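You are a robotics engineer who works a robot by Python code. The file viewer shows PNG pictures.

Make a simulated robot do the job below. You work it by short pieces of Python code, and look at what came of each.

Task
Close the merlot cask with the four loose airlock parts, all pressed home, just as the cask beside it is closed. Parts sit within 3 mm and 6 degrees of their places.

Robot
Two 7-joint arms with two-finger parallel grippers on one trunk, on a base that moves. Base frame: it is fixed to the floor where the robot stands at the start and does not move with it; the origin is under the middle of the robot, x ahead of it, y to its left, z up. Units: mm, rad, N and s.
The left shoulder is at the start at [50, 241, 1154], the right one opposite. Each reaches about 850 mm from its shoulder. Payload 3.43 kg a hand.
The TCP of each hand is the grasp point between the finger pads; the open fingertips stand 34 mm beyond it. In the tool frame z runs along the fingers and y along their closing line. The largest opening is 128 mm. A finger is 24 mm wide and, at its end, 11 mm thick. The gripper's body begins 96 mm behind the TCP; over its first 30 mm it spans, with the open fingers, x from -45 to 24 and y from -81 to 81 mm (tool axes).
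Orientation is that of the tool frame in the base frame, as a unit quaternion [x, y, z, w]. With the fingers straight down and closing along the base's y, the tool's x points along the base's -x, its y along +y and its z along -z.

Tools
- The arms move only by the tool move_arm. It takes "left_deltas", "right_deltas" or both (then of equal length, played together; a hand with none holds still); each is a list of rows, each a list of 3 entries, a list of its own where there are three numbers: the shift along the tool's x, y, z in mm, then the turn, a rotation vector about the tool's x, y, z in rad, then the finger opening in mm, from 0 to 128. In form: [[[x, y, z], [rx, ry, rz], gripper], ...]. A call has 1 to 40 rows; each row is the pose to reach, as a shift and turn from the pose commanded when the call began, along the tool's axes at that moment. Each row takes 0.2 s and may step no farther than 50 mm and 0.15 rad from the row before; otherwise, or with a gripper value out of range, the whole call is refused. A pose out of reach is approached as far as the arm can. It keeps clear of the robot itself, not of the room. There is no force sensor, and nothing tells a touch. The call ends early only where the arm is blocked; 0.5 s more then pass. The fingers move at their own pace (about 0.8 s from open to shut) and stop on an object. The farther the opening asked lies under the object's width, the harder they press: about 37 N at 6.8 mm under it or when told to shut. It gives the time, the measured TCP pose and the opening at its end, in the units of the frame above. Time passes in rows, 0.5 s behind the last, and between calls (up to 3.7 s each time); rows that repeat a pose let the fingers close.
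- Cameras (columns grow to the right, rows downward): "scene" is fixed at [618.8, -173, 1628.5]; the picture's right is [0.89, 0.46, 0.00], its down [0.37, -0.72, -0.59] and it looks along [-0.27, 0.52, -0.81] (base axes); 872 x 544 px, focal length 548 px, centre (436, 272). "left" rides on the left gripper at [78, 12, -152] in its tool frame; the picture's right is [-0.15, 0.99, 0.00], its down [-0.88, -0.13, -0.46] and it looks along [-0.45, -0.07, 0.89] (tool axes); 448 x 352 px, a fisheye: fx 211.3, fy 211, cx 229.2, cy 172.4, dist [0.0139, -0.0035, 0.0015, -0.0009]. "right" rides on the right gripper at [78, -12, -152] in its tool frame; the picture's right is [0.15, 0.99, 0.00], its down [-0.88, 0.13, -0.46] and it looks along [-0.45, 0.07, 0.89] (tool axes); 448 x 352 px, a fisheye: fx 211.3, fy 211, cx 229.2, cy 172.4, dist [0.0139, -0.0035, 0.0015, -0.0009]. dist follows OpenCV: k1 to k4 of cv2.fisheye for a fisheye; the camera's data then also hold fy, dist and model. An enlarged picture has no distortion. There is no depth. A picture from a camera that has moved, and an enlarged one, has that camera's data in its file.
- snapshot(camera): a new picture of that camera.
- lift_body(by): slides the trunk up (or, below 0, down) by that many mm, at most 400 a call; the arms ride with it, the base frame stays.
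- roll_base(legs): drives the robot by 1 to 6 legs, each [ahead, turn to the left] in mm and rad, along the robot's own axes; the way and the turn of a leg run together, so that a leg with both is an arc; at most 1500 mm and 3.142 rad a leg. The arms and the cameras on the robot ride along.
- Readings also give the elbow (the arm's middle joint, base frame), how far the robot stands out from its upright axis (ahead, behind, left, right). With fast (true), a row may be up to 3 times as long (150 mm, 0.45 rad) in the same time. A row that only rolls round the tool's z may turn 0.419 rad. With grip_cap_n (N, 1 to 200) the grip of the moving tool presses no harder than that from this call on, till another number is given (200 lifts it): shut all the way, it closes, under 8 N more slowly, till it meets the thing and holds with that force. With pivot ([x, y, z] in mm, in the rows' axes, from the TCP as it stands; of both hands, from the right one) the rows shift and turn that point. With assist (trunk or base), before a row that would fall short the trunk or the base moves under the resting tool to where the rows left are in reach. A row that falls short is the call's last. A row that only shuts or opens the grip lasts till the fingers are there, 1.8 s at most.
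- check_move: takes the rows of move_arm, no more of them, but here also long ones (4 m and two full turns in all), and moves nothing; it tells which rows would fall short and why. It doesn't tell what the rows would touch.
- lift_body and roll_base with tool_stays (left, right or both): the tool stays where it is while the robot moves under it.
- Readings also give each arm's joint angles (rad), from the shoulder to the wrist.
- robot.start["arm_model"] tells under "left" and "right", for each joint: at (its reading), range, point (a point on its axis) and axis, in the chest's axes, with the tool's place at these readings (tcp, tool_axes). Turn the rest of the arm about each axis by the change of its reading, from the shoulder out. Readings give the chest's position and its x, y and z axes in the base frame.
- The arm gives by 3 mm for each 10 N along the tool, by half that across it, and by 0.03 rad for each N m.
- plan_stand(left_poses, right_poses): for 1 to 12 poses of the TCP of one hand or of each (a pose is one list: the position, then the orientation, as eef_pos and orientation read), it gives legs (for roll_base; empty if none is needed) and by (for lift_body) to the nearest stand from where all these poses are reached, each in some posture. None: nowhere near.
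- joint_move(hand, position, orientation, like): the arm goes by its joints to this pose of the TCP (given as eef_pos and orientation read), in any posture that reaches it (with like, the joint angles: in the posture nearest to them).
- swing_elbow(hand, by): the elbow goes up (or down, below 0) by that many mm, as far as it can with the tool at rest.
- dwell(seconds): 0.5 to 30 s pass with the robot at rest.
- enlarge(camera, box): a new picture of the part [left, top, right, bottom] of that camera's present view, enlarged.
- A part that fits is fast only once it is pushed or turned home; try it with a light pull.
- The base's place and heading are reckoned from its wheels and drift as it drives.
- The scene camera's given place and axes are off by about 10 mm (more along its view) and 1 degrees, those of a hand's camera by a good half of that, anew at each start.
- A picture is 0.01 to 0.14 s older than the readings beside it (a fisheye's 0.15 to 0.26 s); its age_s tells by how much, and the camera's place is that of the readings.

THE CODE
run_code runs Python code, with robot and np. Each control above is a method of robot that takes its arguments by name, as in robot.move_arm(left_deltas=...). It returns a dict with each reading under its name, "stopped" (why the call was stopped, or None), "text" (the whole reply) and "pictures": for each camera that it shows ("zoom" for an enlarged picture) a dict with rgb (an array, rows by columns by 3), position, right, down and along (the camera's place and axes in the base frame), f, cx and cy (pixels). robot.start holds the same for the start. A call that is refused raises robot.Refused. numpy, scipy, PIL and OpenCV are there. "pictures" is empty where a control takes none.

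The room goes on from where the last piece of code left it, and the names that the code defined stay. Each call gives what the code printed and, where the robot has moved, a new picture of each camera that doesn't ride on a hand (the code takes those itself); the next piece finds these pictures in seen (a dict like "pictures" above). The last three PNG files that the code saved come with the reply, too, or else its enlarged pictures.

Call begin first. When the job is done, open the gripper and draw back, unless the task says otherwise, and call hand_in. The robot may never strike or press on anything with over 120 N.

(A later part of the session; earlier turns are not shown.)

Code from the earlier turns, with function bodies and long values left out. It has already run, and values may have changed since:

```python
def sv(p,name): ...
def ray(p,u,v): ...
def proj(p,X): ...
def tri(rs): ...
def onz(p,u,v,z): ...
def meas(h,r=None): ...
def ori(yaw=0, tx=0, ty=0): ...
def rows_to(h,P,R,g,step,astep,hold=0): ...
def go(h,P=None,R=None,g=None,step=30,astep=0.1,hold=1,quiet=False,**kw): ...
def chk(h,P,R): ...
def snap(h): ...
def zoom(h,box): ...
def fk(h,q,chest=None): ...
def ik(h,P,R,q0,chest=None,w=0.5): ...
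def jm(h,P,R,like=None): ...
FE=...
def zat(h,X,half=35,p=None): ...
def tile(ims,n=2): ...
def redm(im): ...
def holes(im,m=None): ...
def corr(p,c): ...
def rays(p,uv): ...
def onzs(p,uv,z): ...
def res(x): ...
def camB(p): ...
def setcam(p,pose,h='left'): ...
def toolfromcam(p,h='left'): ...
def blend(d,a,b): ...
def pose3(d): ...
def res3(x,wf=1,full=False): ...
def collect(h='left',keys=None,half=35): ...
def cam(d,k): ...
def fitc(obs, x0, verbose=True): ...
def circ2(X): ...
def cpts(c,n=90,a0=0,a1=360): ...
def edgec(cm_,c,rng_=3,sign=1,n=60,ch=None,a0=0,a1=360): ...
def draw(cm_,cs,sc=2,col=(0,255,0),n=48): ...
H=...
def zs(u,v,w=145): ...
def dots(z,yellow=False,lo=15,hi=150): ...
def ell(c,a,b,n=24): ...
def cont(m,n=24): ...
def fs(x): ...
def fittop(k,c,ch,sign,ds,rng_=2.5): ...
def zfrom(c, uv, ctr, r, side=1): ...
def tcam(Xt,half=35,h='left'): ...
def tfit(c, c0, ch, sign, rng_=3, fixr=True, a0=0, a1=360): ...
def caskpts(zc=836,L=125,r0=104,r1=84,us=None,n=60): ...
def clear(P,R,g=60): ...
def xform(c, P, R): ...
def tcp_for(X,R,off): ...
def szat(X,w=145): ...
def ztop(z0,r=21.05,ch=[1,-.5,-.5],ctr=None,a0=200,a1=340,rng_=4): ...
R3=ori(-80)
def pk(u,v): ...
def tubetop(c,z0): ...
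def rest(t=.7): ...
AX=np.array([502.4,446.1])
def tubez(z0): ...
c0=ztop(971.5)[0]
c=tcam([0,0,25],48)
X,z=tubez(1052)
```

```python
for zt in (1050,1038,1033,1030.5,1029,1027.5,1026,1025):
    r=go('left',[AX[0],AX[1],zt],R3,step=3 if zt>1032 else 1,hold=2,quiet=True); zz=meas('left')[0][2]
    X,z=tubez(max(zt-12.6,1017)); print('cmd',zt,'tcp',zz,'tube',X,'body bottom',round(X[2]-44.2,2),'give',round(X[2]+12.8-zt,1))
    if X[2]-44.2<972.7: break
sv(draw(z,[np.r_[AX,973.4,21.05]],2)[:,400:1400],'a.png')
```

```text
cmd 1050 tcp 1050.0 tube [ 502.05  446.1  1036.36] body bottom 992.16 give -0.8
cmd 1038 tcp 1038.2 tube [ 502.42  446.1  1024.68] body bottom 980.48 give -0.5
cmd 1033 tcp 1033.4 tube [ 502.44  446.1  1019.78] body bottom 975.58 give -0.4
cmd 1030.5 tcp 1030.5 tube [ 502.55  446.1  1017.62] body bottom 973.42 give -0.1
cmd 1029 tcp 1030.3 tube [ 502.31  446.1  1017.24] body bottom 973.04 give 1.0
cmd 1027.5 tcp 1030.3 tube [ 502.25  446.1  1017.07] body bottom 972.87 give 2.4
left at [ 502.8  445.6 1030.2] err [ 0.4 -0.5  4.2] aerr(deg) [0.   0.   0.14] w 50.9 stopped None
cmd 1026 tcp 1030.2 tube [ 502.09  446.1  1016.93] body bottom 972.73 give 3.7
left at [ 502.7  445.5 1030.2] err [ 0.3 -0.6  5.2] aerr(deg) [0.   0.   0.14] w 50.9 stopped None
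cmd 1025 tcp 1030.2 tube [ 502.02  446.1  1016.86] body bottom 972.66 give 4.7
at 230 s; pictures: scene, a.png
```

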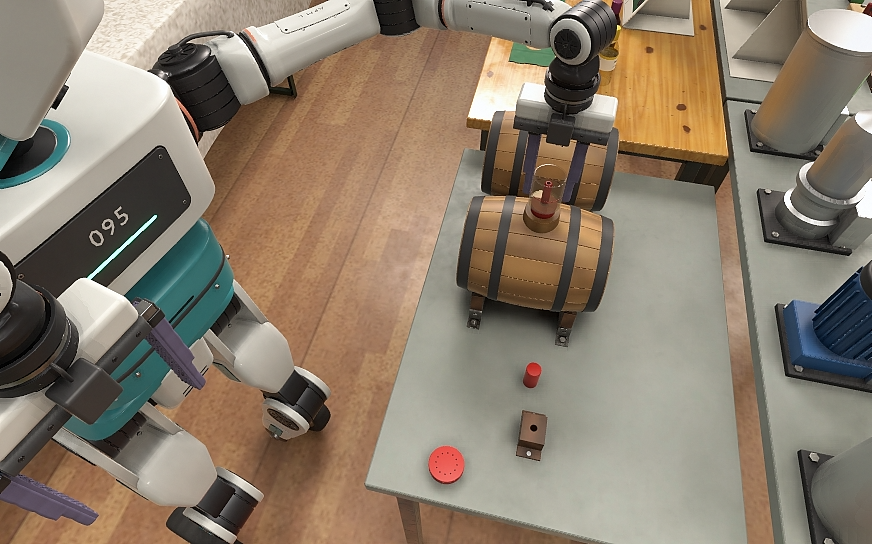

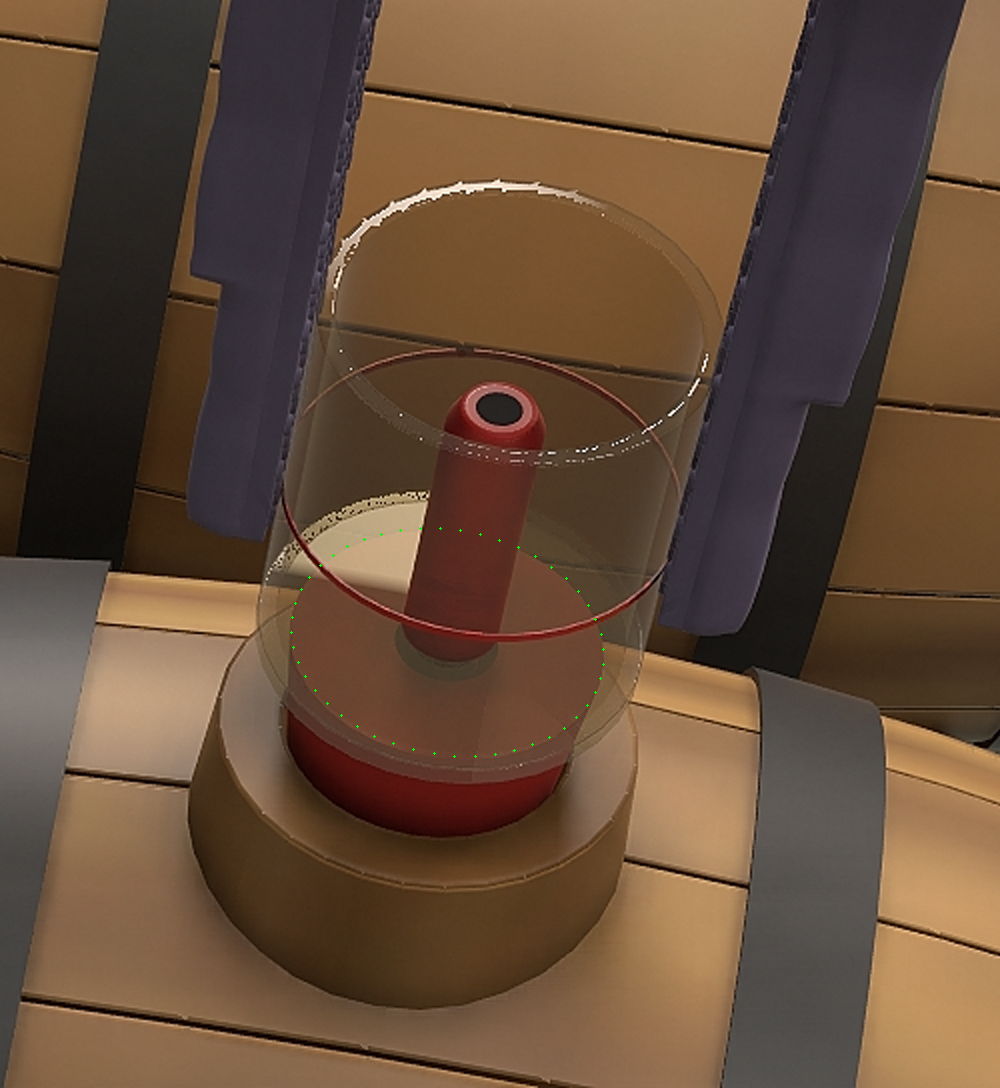

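```python
go('left',[AX[0],AX[1],1029.5],R3,step=2,hold=2)
go('left',g=80,hold=5)
go('left',[AX[0],AX[1],1095],R3,step=12); 
FE['hole']=np.r_[AX,1015]
d=collect(keys=['hole'],half=38); c=cam(d,'hole'); X,z=tubez(1017); print(X, tubetop(c,X[2]))
cs=[np.r_[AX,X[2]+15.7,25.8],np.r_[AX,X[2],2.8]]
sv(np.hstack([draw(c,cs),draw(z,cs,2)[100:996,450:1350]]),'a.png')
go('left',[570,260,1090],R3,step=30,g=56)
CU=np.array([583.8,266.9]); FE['cup']=np.r_[CU,769.5]
print(clear(np.r_[CU,795],R3,56),clear(np.r_[CU,795],ori(-76.5),56),clear(np.r_[CU,795],ori(100),56))
go('left',[CU[0],CU[1],850],R3,step=25)
d=collect(keys=['cup'],half=30); c=cam(d,'cup'); CT=np.r_[CU,769.5,12.7]
for it in range(3): CT[[0,1,3]]=circ2(onzs(c,edgec(c,CT,2,-1,ch=[1,0,0]),769.5))
print(CT); sv(draw(c,[CT]),'b.png')
```

```text
left at [ 502.8  445.5 1030.2] err [ 0.4 -0.6  0.7] aerr(deg) [0.   0.   0.14] w 50.9 stopped None
left at [ 502.8  445.5 1030.2] err [ 0.4 -0.6  0.7] aerr(deg) [0.   0.   0.14] w 79.8 stopped None
left at [ 502.8  447.3 1094.9] err [ 0.4  1.2 -0.1] aerr(deg) [0.   0.   0.14] w 79.8 stopped None
[ 502.03  446.1  1016.85] [502.81 445.93   2.95]
left at [ 570.8  259.6 1089.9] err [ 0.8 -0.4 -0.1] aerr(deg) [-0.18  0.15  0.14] w 56.0 stopped None
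[70.87 64.56 77.16 74.33 22.01] [73.88 66.8  79.96 77.13 22.04] [ 51.1   39.58  64.12  74.33 152.53]
left at [583.8 267.3 848.9] err [ 0.   0.4 -1.1] aerr(deg) [-0.01  0.16  0.14] w 56.0 stopped None
[583.37 266.81 769.5   12.81]
at 240 s; pictures: scene, a.png, b.png
```

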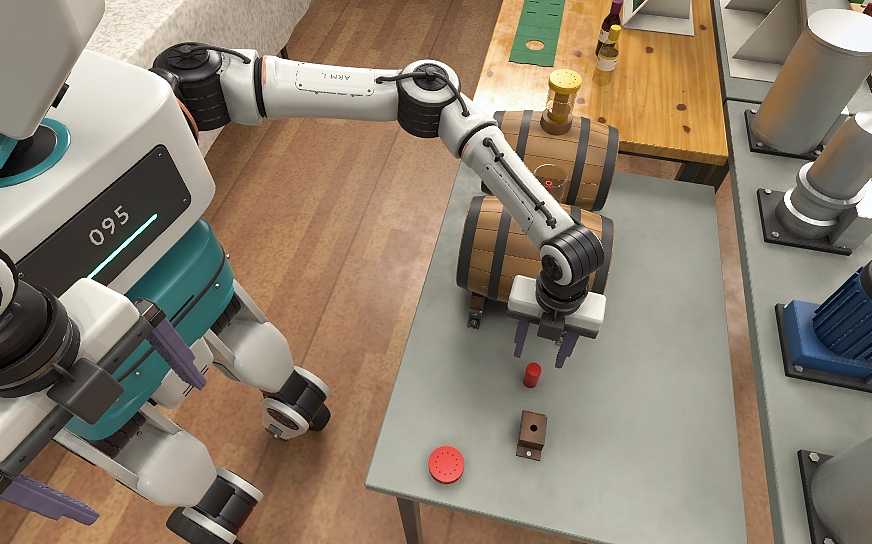

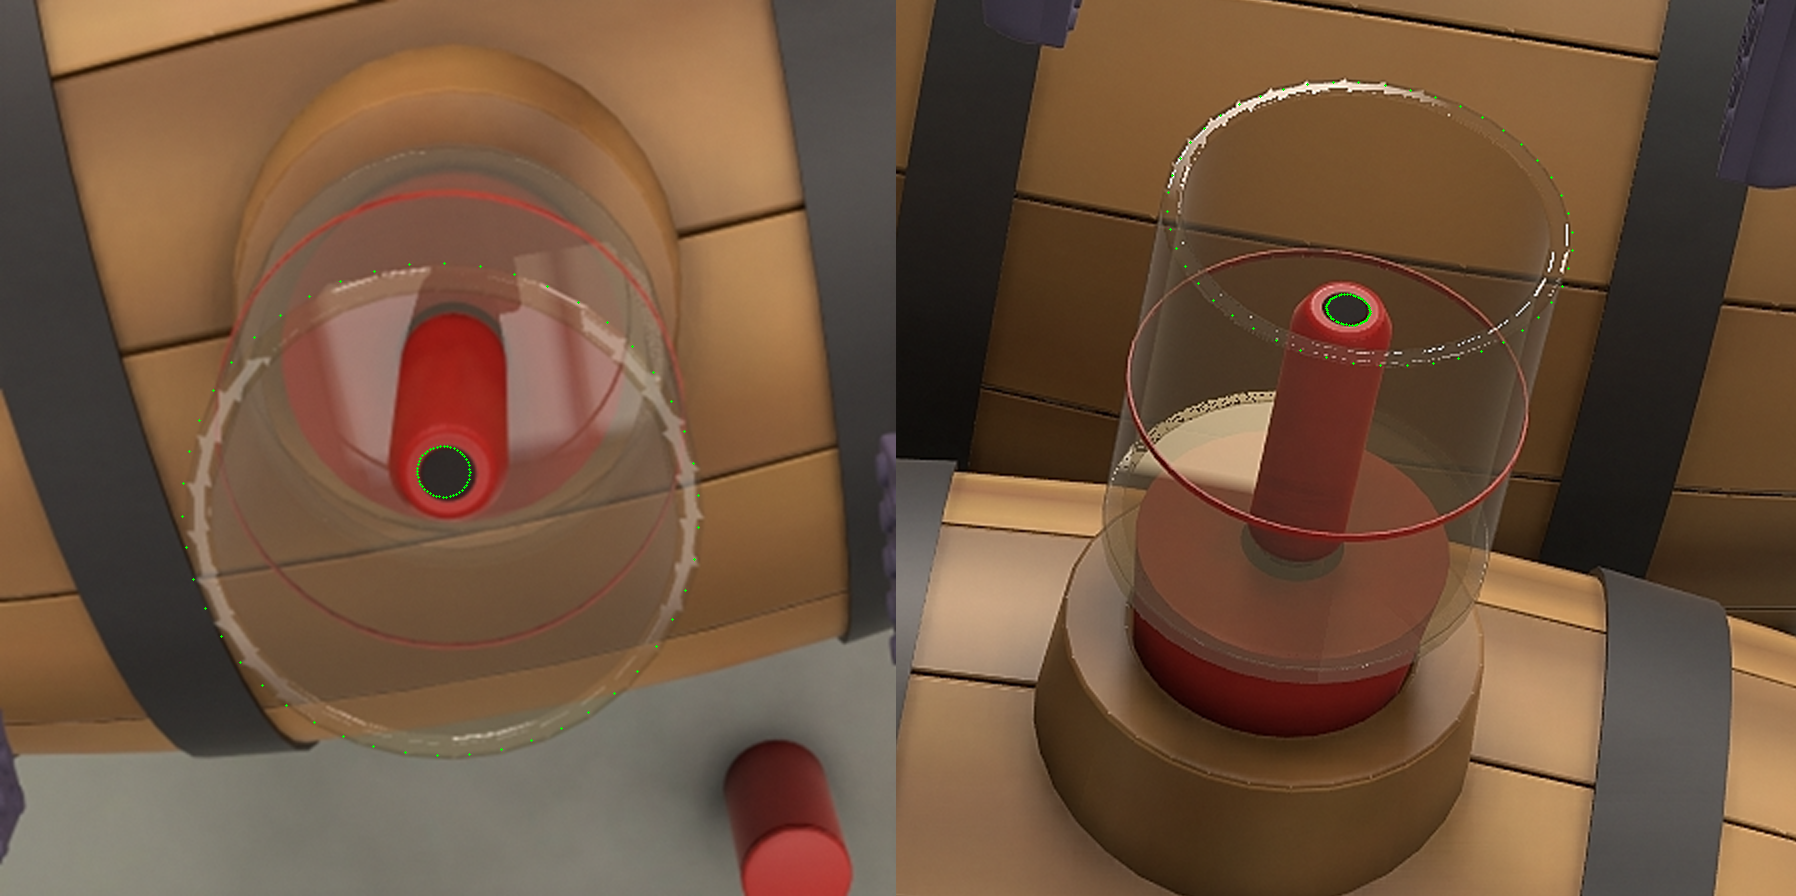

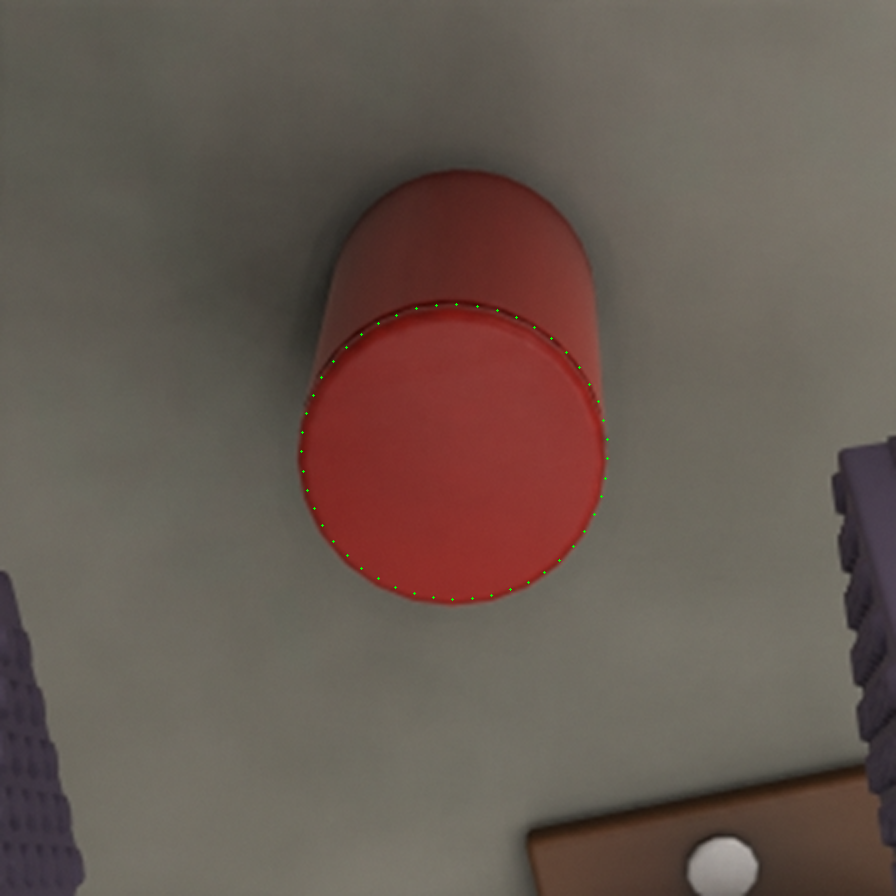

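```python
go('left',[583.5,266.8,812],R3,step=10)
go('left',[583.5,266.8,795.5],R3,step=5); rest(1)
c=tcam([0,0,28],28); t=tfit(c,[0,0,26,12.8],[1,0,0],-1,2); sv(draw(c,[t]),'a.png')
```

```text
left at [583.9 267.  812.3] err [0.4 0.2 0.3] aerr(deg) [-0.18  0.15  0.14] w 56.0 stopped None
left at [583.8 268.  795.9] err [0.3 1.2 0.4] aerr(deg) [-0.18  0.15  0.14] w 56.0 stopped None
tool-frame circle [ 0.16 -0.22 26.53 12.8 ] mad 0.1
at 243 s; pictures: scene, a.png
```

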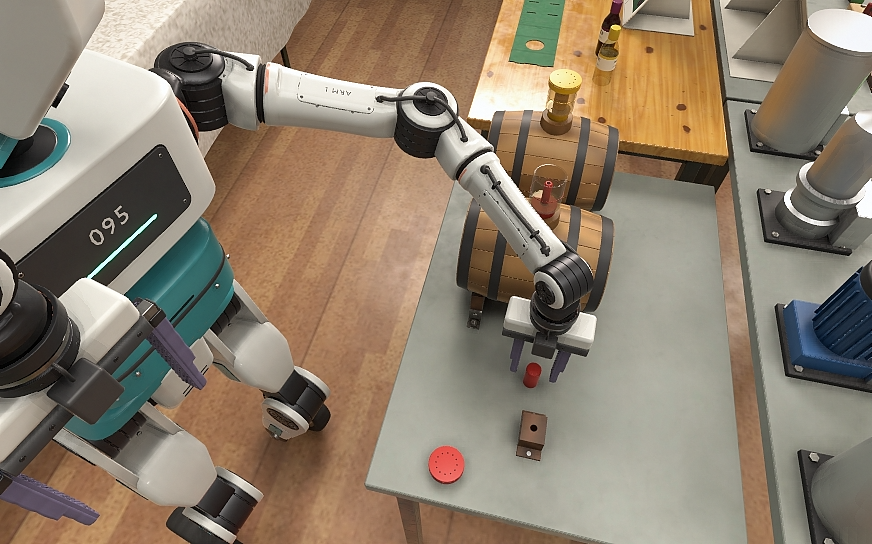

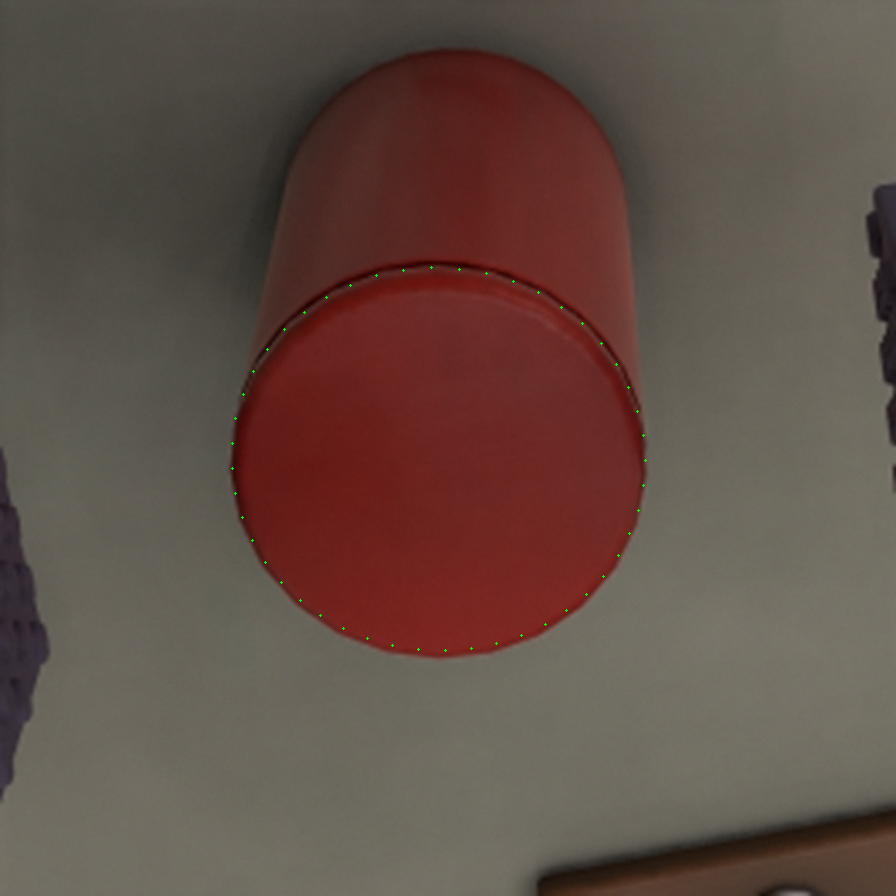

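```python
go('left',g=34,hold=3)
go('left',g=0,hold=6,grip_cap_n=12)
go('left',[583.5,266.8,830],R3,step=6); rest()
c=tcam([0,0,35],28); t=tfit(c,[0,0,26,12.8],[1,0,0],-1,2); sv(draw(c,[t,[t[0],t[1],t[2]+47.5,13.1]]),'a.png')
```

```text
left at [583.  267.2 796. ] err [-0.5  0.4  0.5] aerr(deg) [-0.18  0.15  0.14] w 34.3 stopped None
left at [582.9 267.3 796. ] err [-0.6  0.5  0.5] aerr(deg) [-0.01  0.16  0.14] w 25.0 stopped None
left at [584.3 267.1 829.7] err [ 0.8  0.3 -0.3] aerr(deg) [-0.16 -0.01  0.14] w 25.0 stopped None
tool-frame circle [ 1.1   0.11 26.46 12.8 ] mad 0.18
at 250 s; pictures: scene, a.png
```

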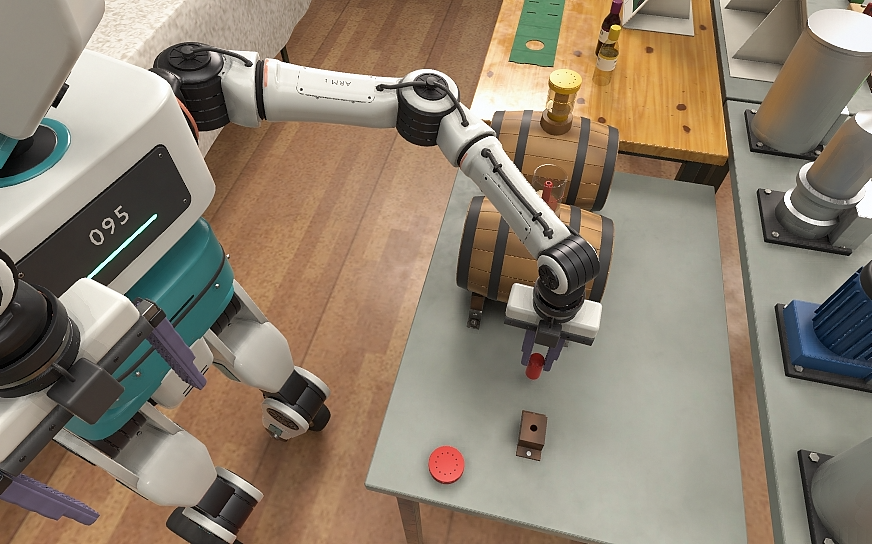

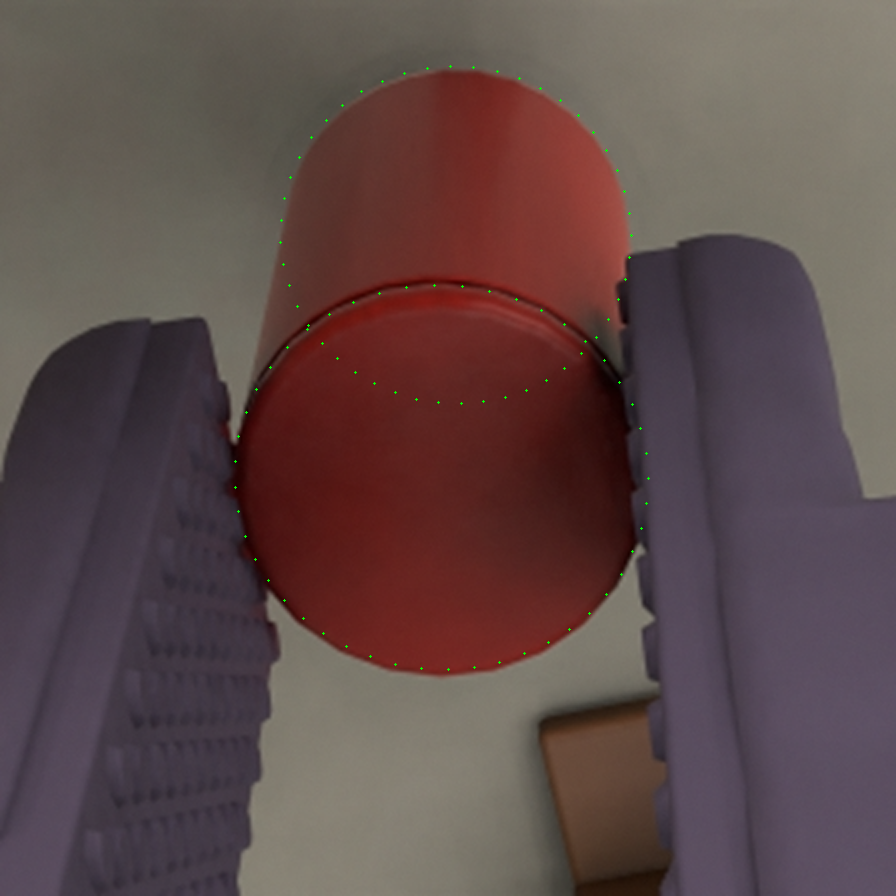

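```python
OFFC=np.array([0.9,0.1,0]); AB=np.array([502.3,446.0])
Pc=np.r_[AB,0]-R3.apply(OFFC)
go('left',[580,250,1128],R3,step=30)
chk('left',Pc+[0,0,1128],R3)
r=go('left',Pc+[0,0,1128],R3,step=25); print(r['left_joint angles'],r['chest position'])
go('left',Pc+[0,0,1097],R3,step=6)
FE['hole']=np.r_[AX,1040]
d=collect(keys=['hole'],half=42); c=cam(d,'hole'); z=szat(np.r_[AB,1025])
cs=[np.r_[AB,1032.6,25.8],np.r_[AB,1097-26.3,12.8],np.r_[AB,1097-74,13]]
sv(np.hstack([draw(c,cs),draw(z,cs,2)[100:996,450:1350]]),'a.png')
```

```text
left at [ 580.   249.9 1127.7] err [ 0.  -0.1 -0.3] aerr(deg) [-0.18  0.15  0.14] w 25.0 stopped None
every row is in reach
left at [ 502.6  444.7 1128.4] err [ 0.24 -0.4   0.4 ] aerr(deg) [-0.16 -0.01  0.14] w 25.0 stopped None
[1.95, 0.969, -1.545, 1.168, 1.642, -1.967, -1.18] [-0.0, 0.4, 1175.3]
left at [ 502.6  444.7 1096.5] err [ 0.24 -0.4  -0.5 ] aerr(deg) [-0.01  0.16  0.14] w 25.0 stopped None
at 257 s; pictures: scene, a.png
```

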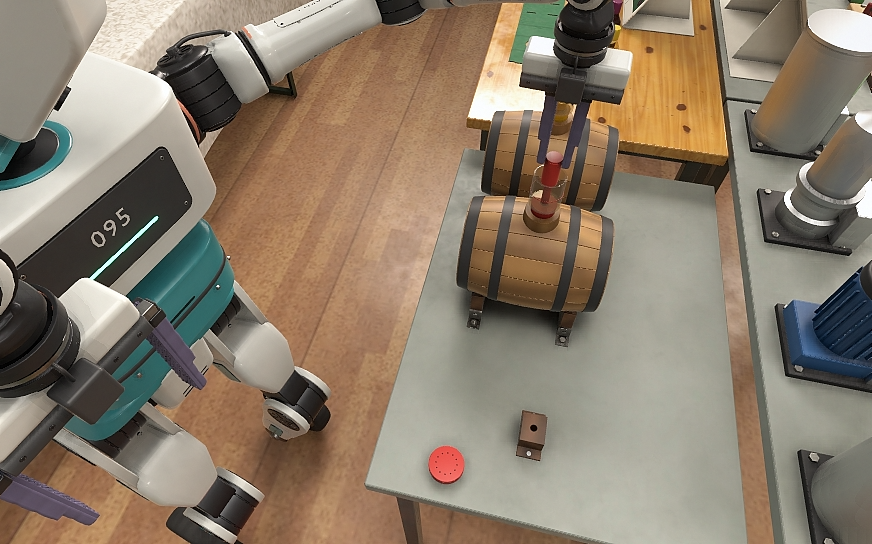

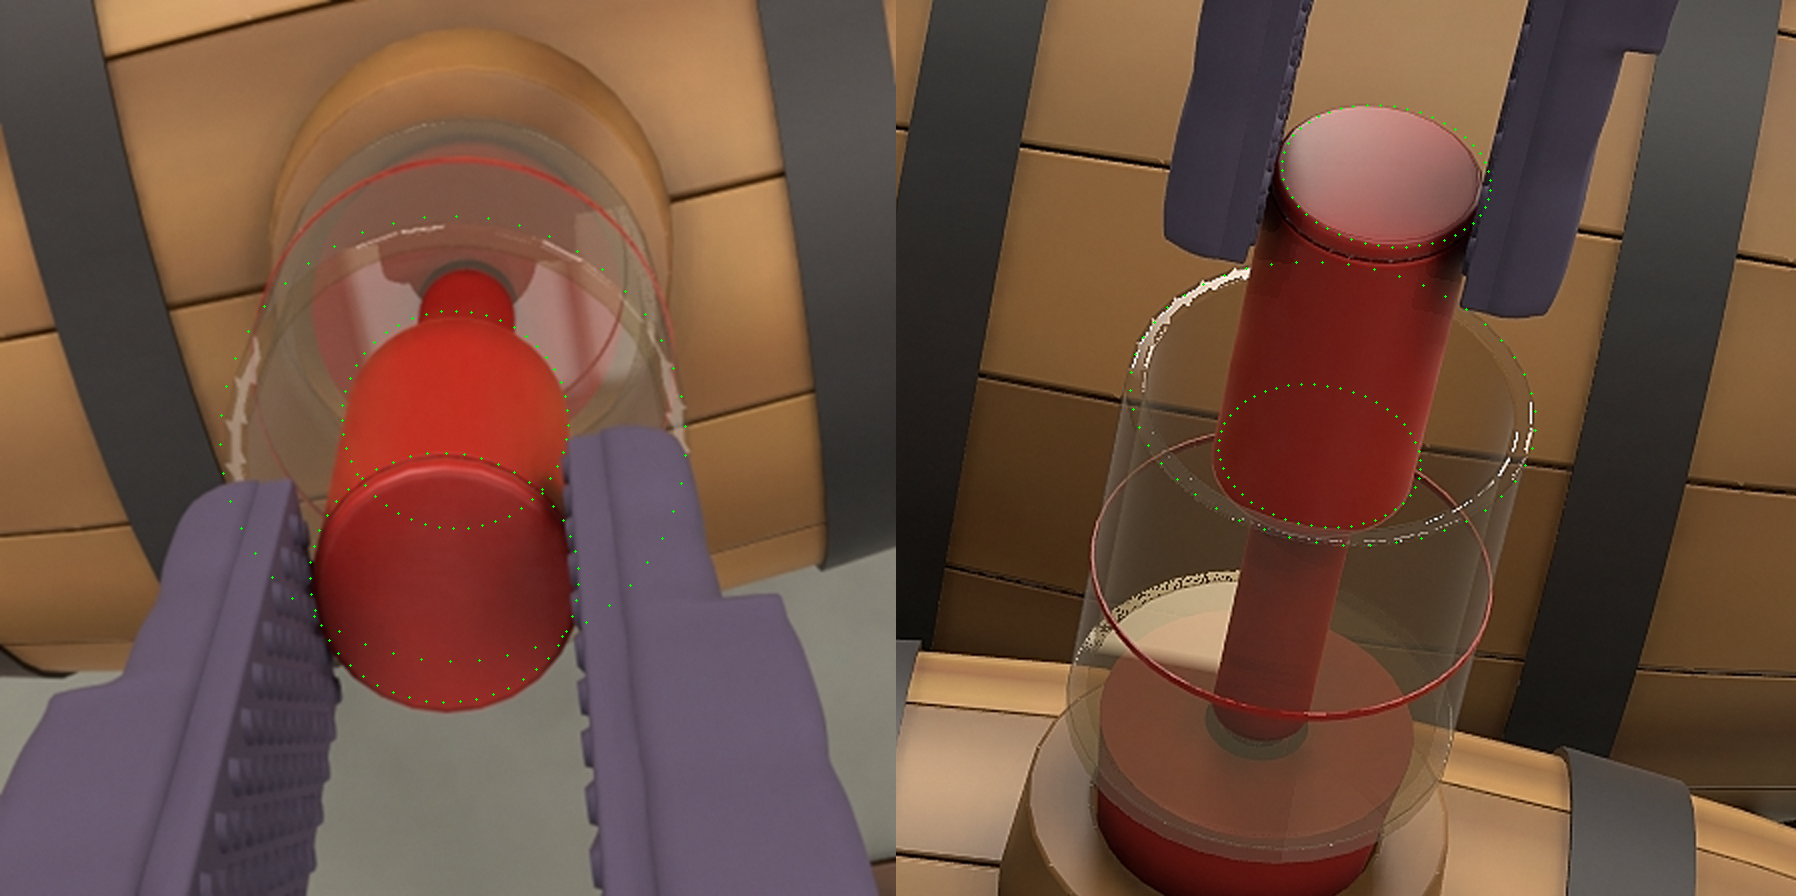

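```python
Pc=Pc+[0.6,0,0]
go('left',Pc+[0,0,1080],R3,step=3)
go('left',Pc+[0,0,1068.5],R3,step=2)
FE['hole']=np.r_[AX,1025]
d=collect(keys=['hole'],half=42); c=cam(d,'hole'); z=szat(np.r_[AB,1015])
cs=[np.r_[AB,1032.6,25.8],np.r_[AB,1068.5-26.3,12.8],np.r_[AB,1068.5-74,13]]
sv(np.hstack([draw(c,cs),draw(z,cs,2)[100:996,450:1350]]),'a.png')
```

```text
left at [ 503.5  445.9 1080.2] err [0.54 0.8  0.2 ] aerr(deg) [-0.01  0.16  0.14] w 25.0 stopped None
left at [ 503.5  446.7 1068.7] err [0.54 1.6  0.2 ] aerr(deg) [-0.01  0.16  0.14] w 25.0 stopped None
at 260 s; pictures: scene, a.png
```

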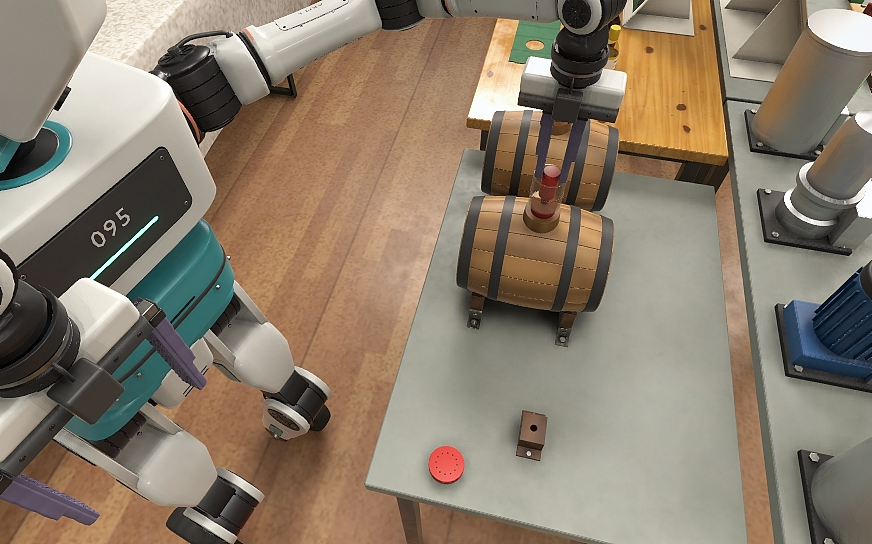

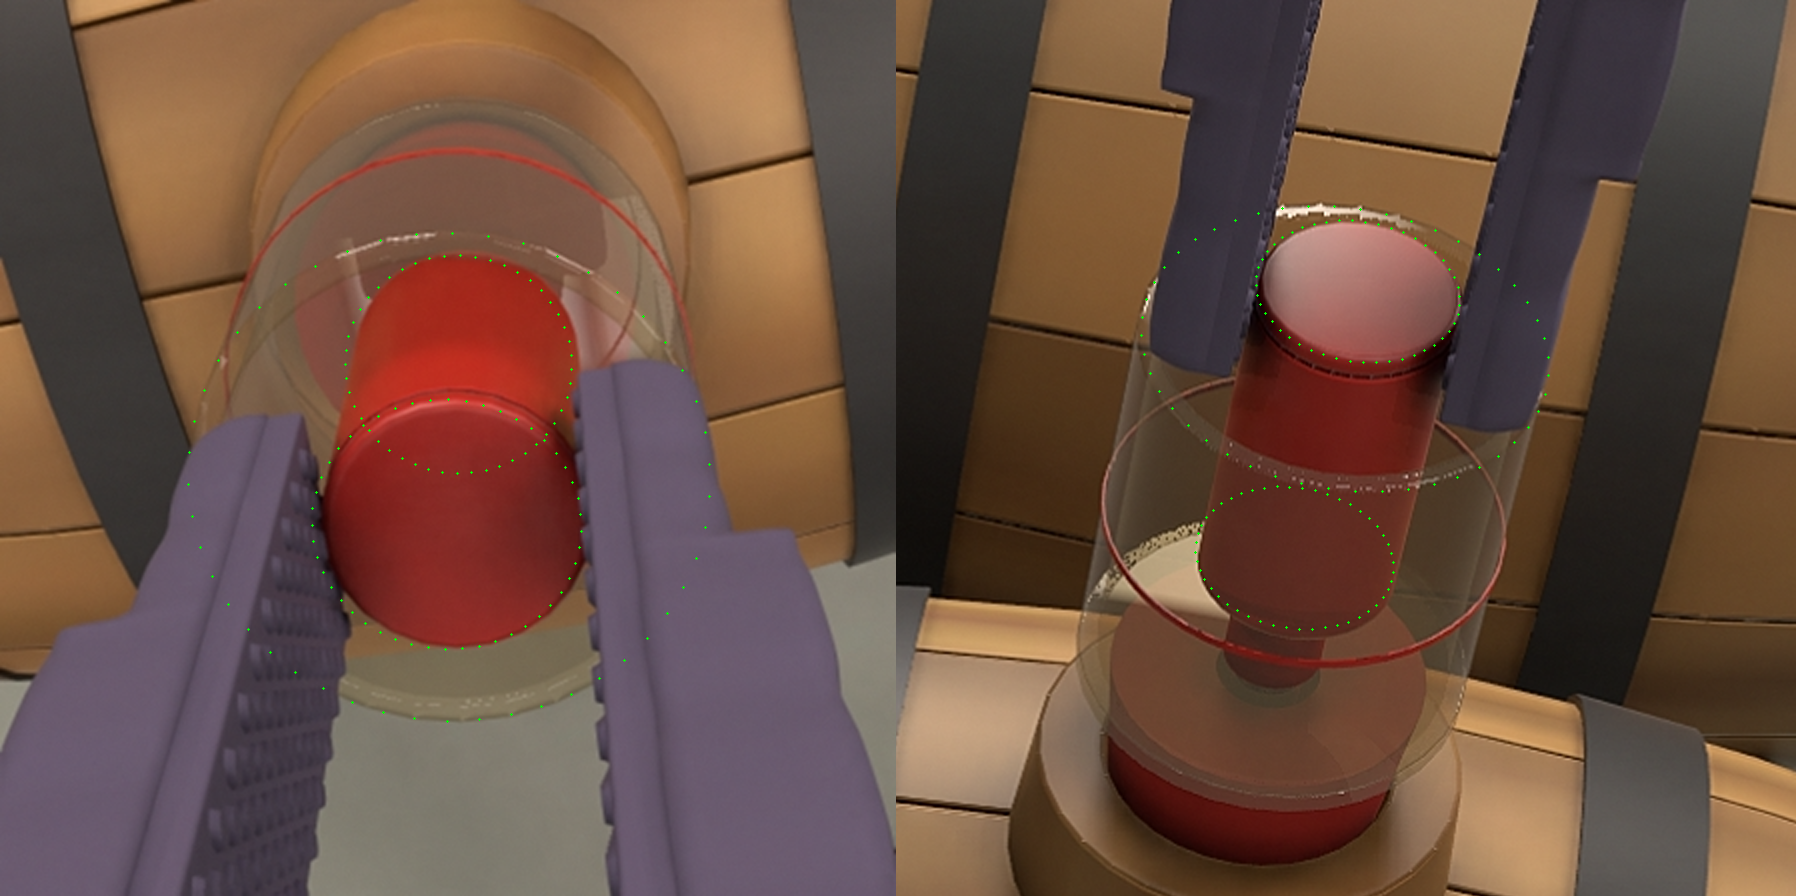

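```python
go('left',Pc+[0,0,1067.8],R3,step=2)
go('left',g=32,hold=5)
go('left',Pc+[0,0,1095],R3,step=6,g=32)
go('left',g=70,hold=3)
FE['hole']=np.r_[AX,1015]
d=collect(keys=['hole'],half=38); c=cam(d,'hole'); z=szat(np.r_[AB,1005])
cs=[np.r_[AB,1032.6,25.8],np.r_[AB,1023.3,12.8],np.r_[AB,975.6,13]]
sv(np.hstack([draw(c,cs),draw(z,cs,2)[100:996,450:1350]]),'a.png')
```

```text
left at [ 502.4  445.  1067.7] err [-0.56 -0.1  -0.1 ] aerr(deg) [-0.18  0.15  0.14] w 25.0 stopped None
left at [ 502.4  445.  1067.6] err [-0.56 -0.1  -0.2 ] aerr(deg) [-0.18  0.15  0.14] w 32.0 stopped None
left at [ 503.3  445.3 1095.4] err [0.34 0.2  0.4 ] aerr(deg) [-0.16 -0.01  0.14] w 32.0 stopped None
left at [ 503.2  445.3 1095.5] err [0.24 0.2  0.5 ] aerr(deg) [-0.16 -0.01  0.14] w 70.2 stopped None
at 266 s; pictures: scene, a.png
```

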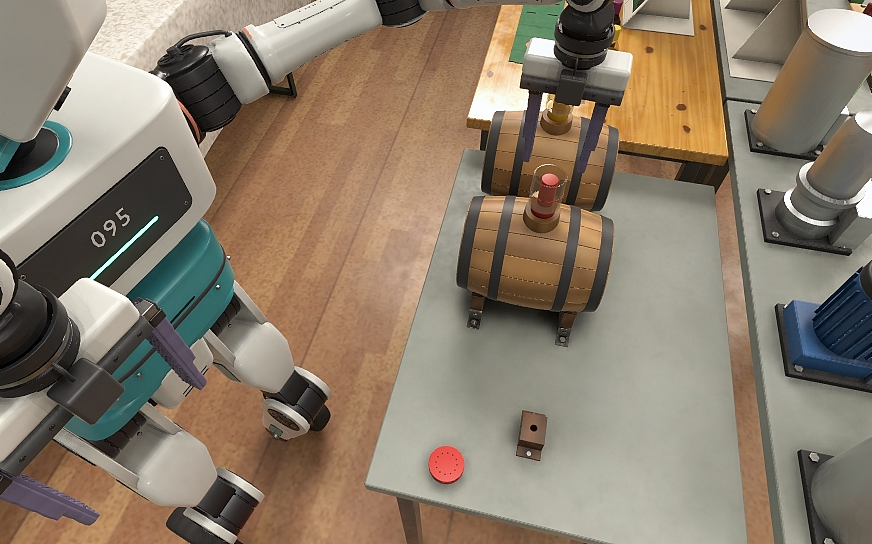

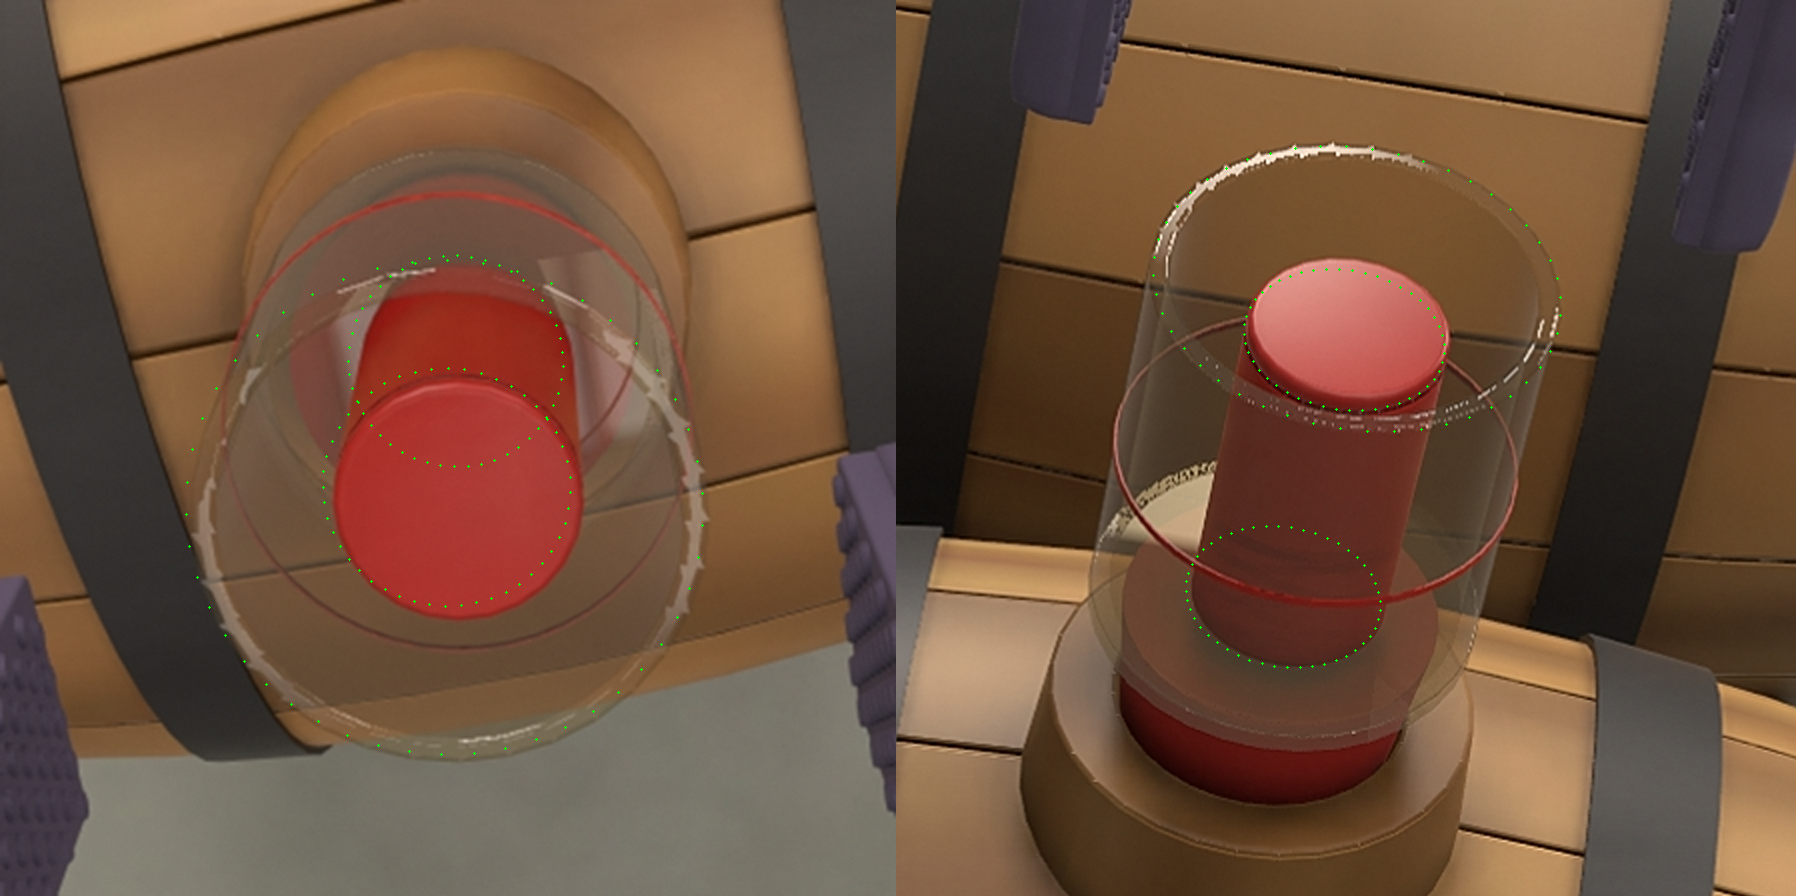

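```python
def cupz():
    z=szat(np.r_[AB,1005]); c=np.r_[AB,976,13.1]
    uv=edgec(z,c,3,0,ch=[1,-1,0],a0=240,a1=320,n=25); return np.median([zfrom(z,u,AB,13.1) for u in uv]),z
print(cupz()[0])
go('left',np.r_[AB,1075],R3,g=0,step=5,hold=6)
ims=[]
for tip in (1027,1023,1021,1027):
    go('left',np.r_[AB,tip+34],R3,step=2,hold=3); zc,z=cupz(); print(tip,meas('left')[0][2]-34,zc); ims.append(draw(z,[np.r_[AB,975.6,13]],1)[40:520,220:660])
go('left',np.r_[AB,1095],R3,step=8)
go('left',g=84,hold=4)
sv(tile(ims,4),'a.png')
d=collect(keys=['hole'],half=38); c=cam(d,'hole'); z=szat(np.r_[AB,1005])
sv(np.hstack([draw(c,cs),draw(z,cs,2)[100:996,450:1350]]),'b.png')
```

```text
976.207978213345
left at [ 502.6  446.  1075.5] err [0.3 0.  0.5] aerr(deg) [-0.01  0.16  0.14] w 34.2 stopped None
left at [ 502.1  445.9 1061.4] err [-0.2 -0.1  0.4] aerr(deg) [-0.01  0.16  0.14] w 0.1 stopped None
1027 1027.4 976.106391568746
left at [ 501.9  446.6 1060.2] err [-0.4  0.6  3.2] aerr(deg) [ 0.16  0.01 -0.02] w 0.1 stopped None
1023 1026.2 976.1035694457879
left at [ 502.   446.3 1060.1] err [-0.3  0.3  5.1] aerr(deg) [ 0.18 -0.15 -0.02] w 0.1 stopped None
1021 1026.1 975.8963940933941
left at [ 502.1  446.8 1061.4] err [-0.2  0.8  0.4] aerr(deg) [-0.01  0.16 -0.02] w 0.1 stopped None
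1027 1027.4 976.0000000000018
left at [ 502.4  446.3 1095.5] err [0.1 0.3 0.5] aerr(deg) [-0.01  0.16 -0.02] w 0.1 stopped None
left at [ 502.4  446.4 1095.4] err [0.1 0.4 0.4] aerr(deg) [-0.01  0.16 -0.02] w 84.6 stopped None
at 278 s; pictures: scene, a.png, b.png
```

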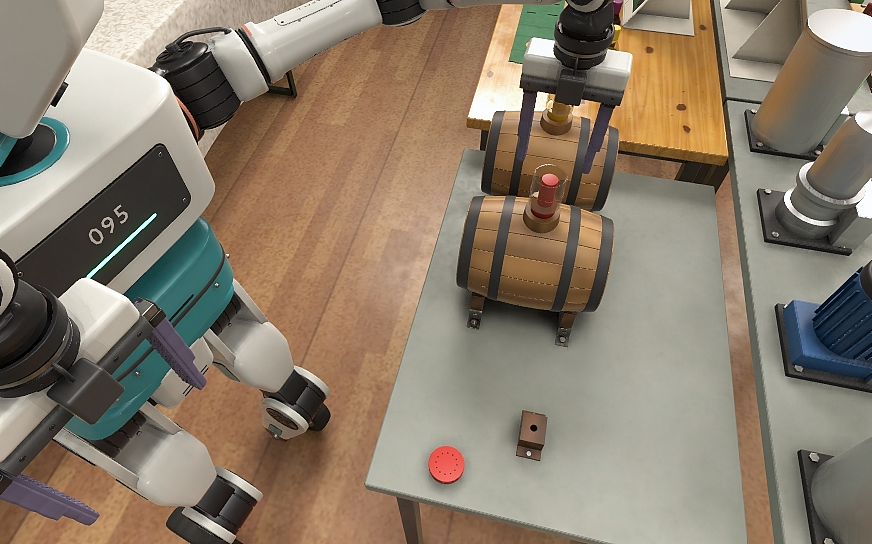

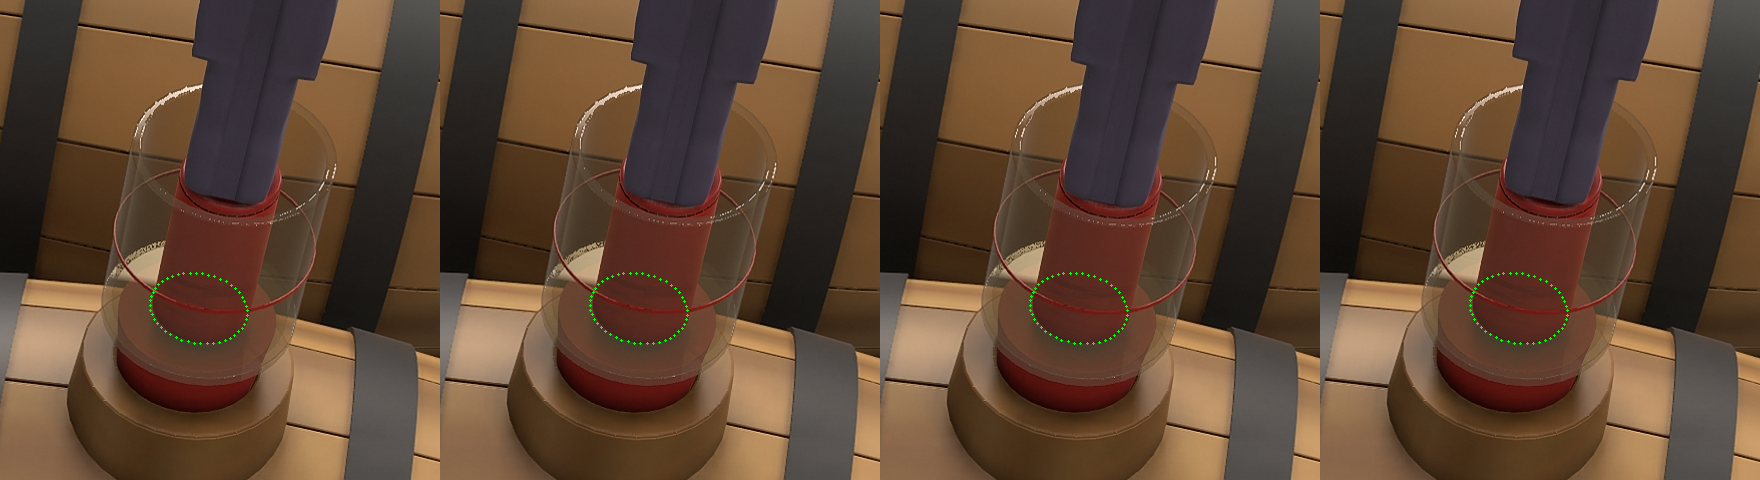

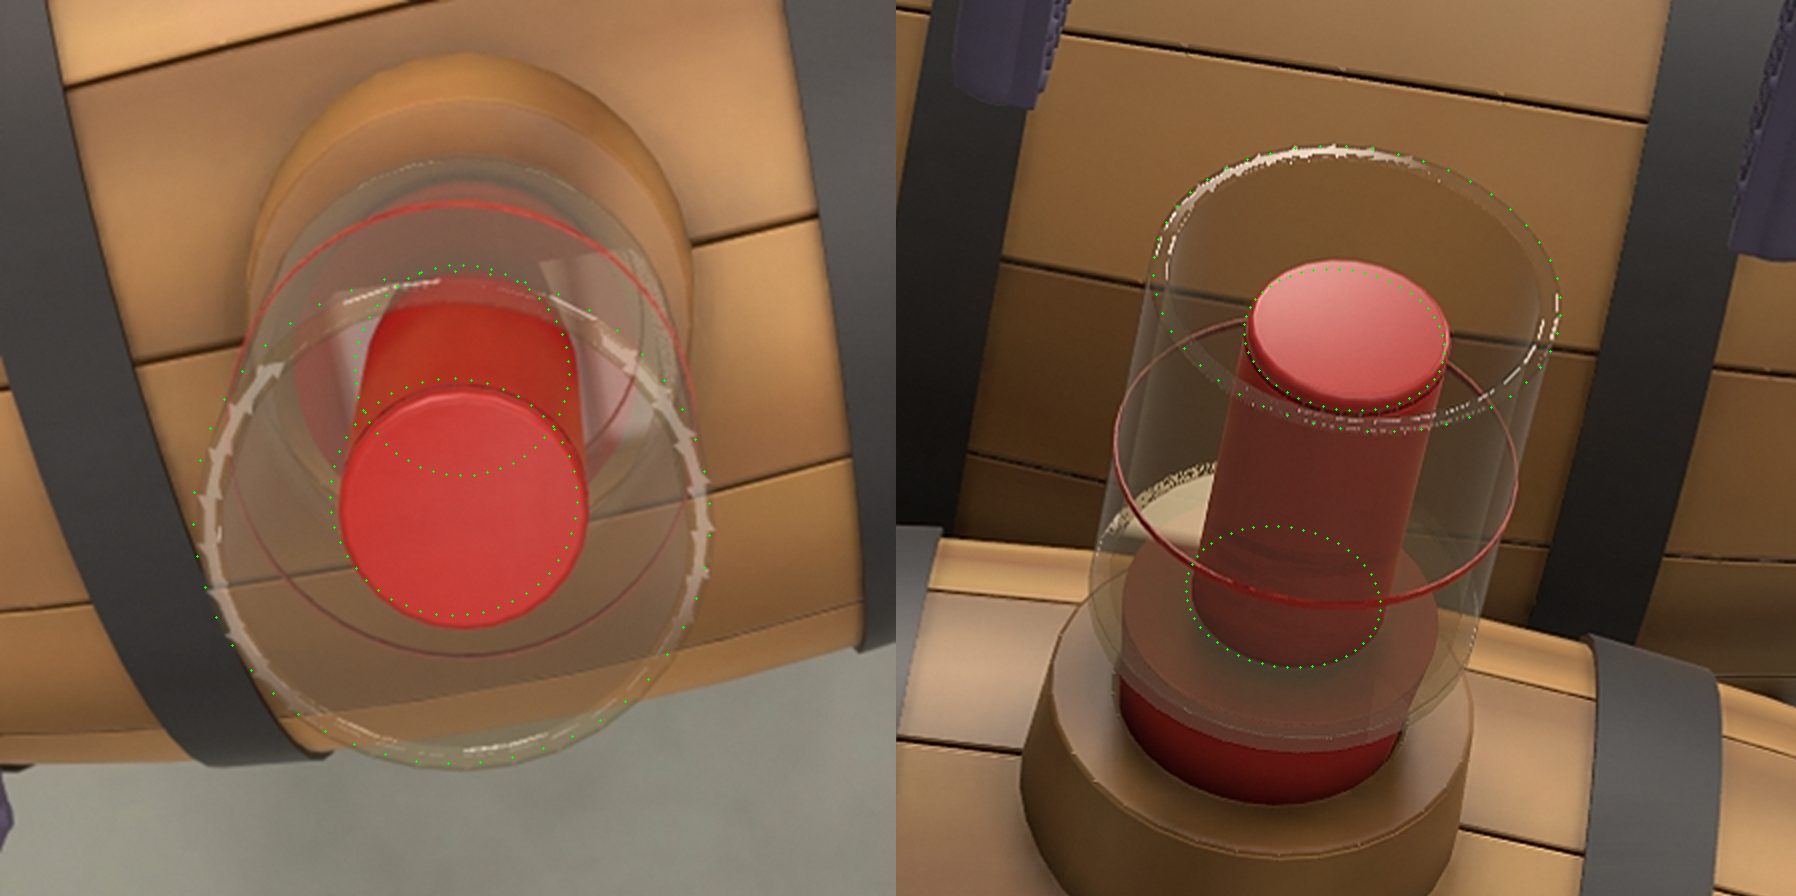

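```python
go('left',[520,150,1090],R3,step=30)
LP=np.array([515.1,67.5]); chk('left',np.r_[LP,759],R3)
go('left',np.r_[LP,800],R3,step=25)
d=collect(keys=['lid'],half=40); c=cam(d,'lid'); uv=dots(c,lo=15,hi=250); L1=circ2(onzs(c,uv,734.4)); print(L1)
sv(draw(c,[np.r_[L1[:2],734.4,28.6]]),'a.png')
```

```text
left at [ 519.6  151.1 1091.5] err [-0.4  1.1  1.5] aerr(deg) [-0.01  0.16  0.14] w 84.6 stopped None
every row is in reach
left at [515.3  67.9 799.8] err [ 0.2  0.4 -0.2] aerr(deg) [-0.01  0.16 -0.02] w 84.6 stopped None
[514.77  67.39  16.85]
at 284 s; pictures: scene, a.png
```

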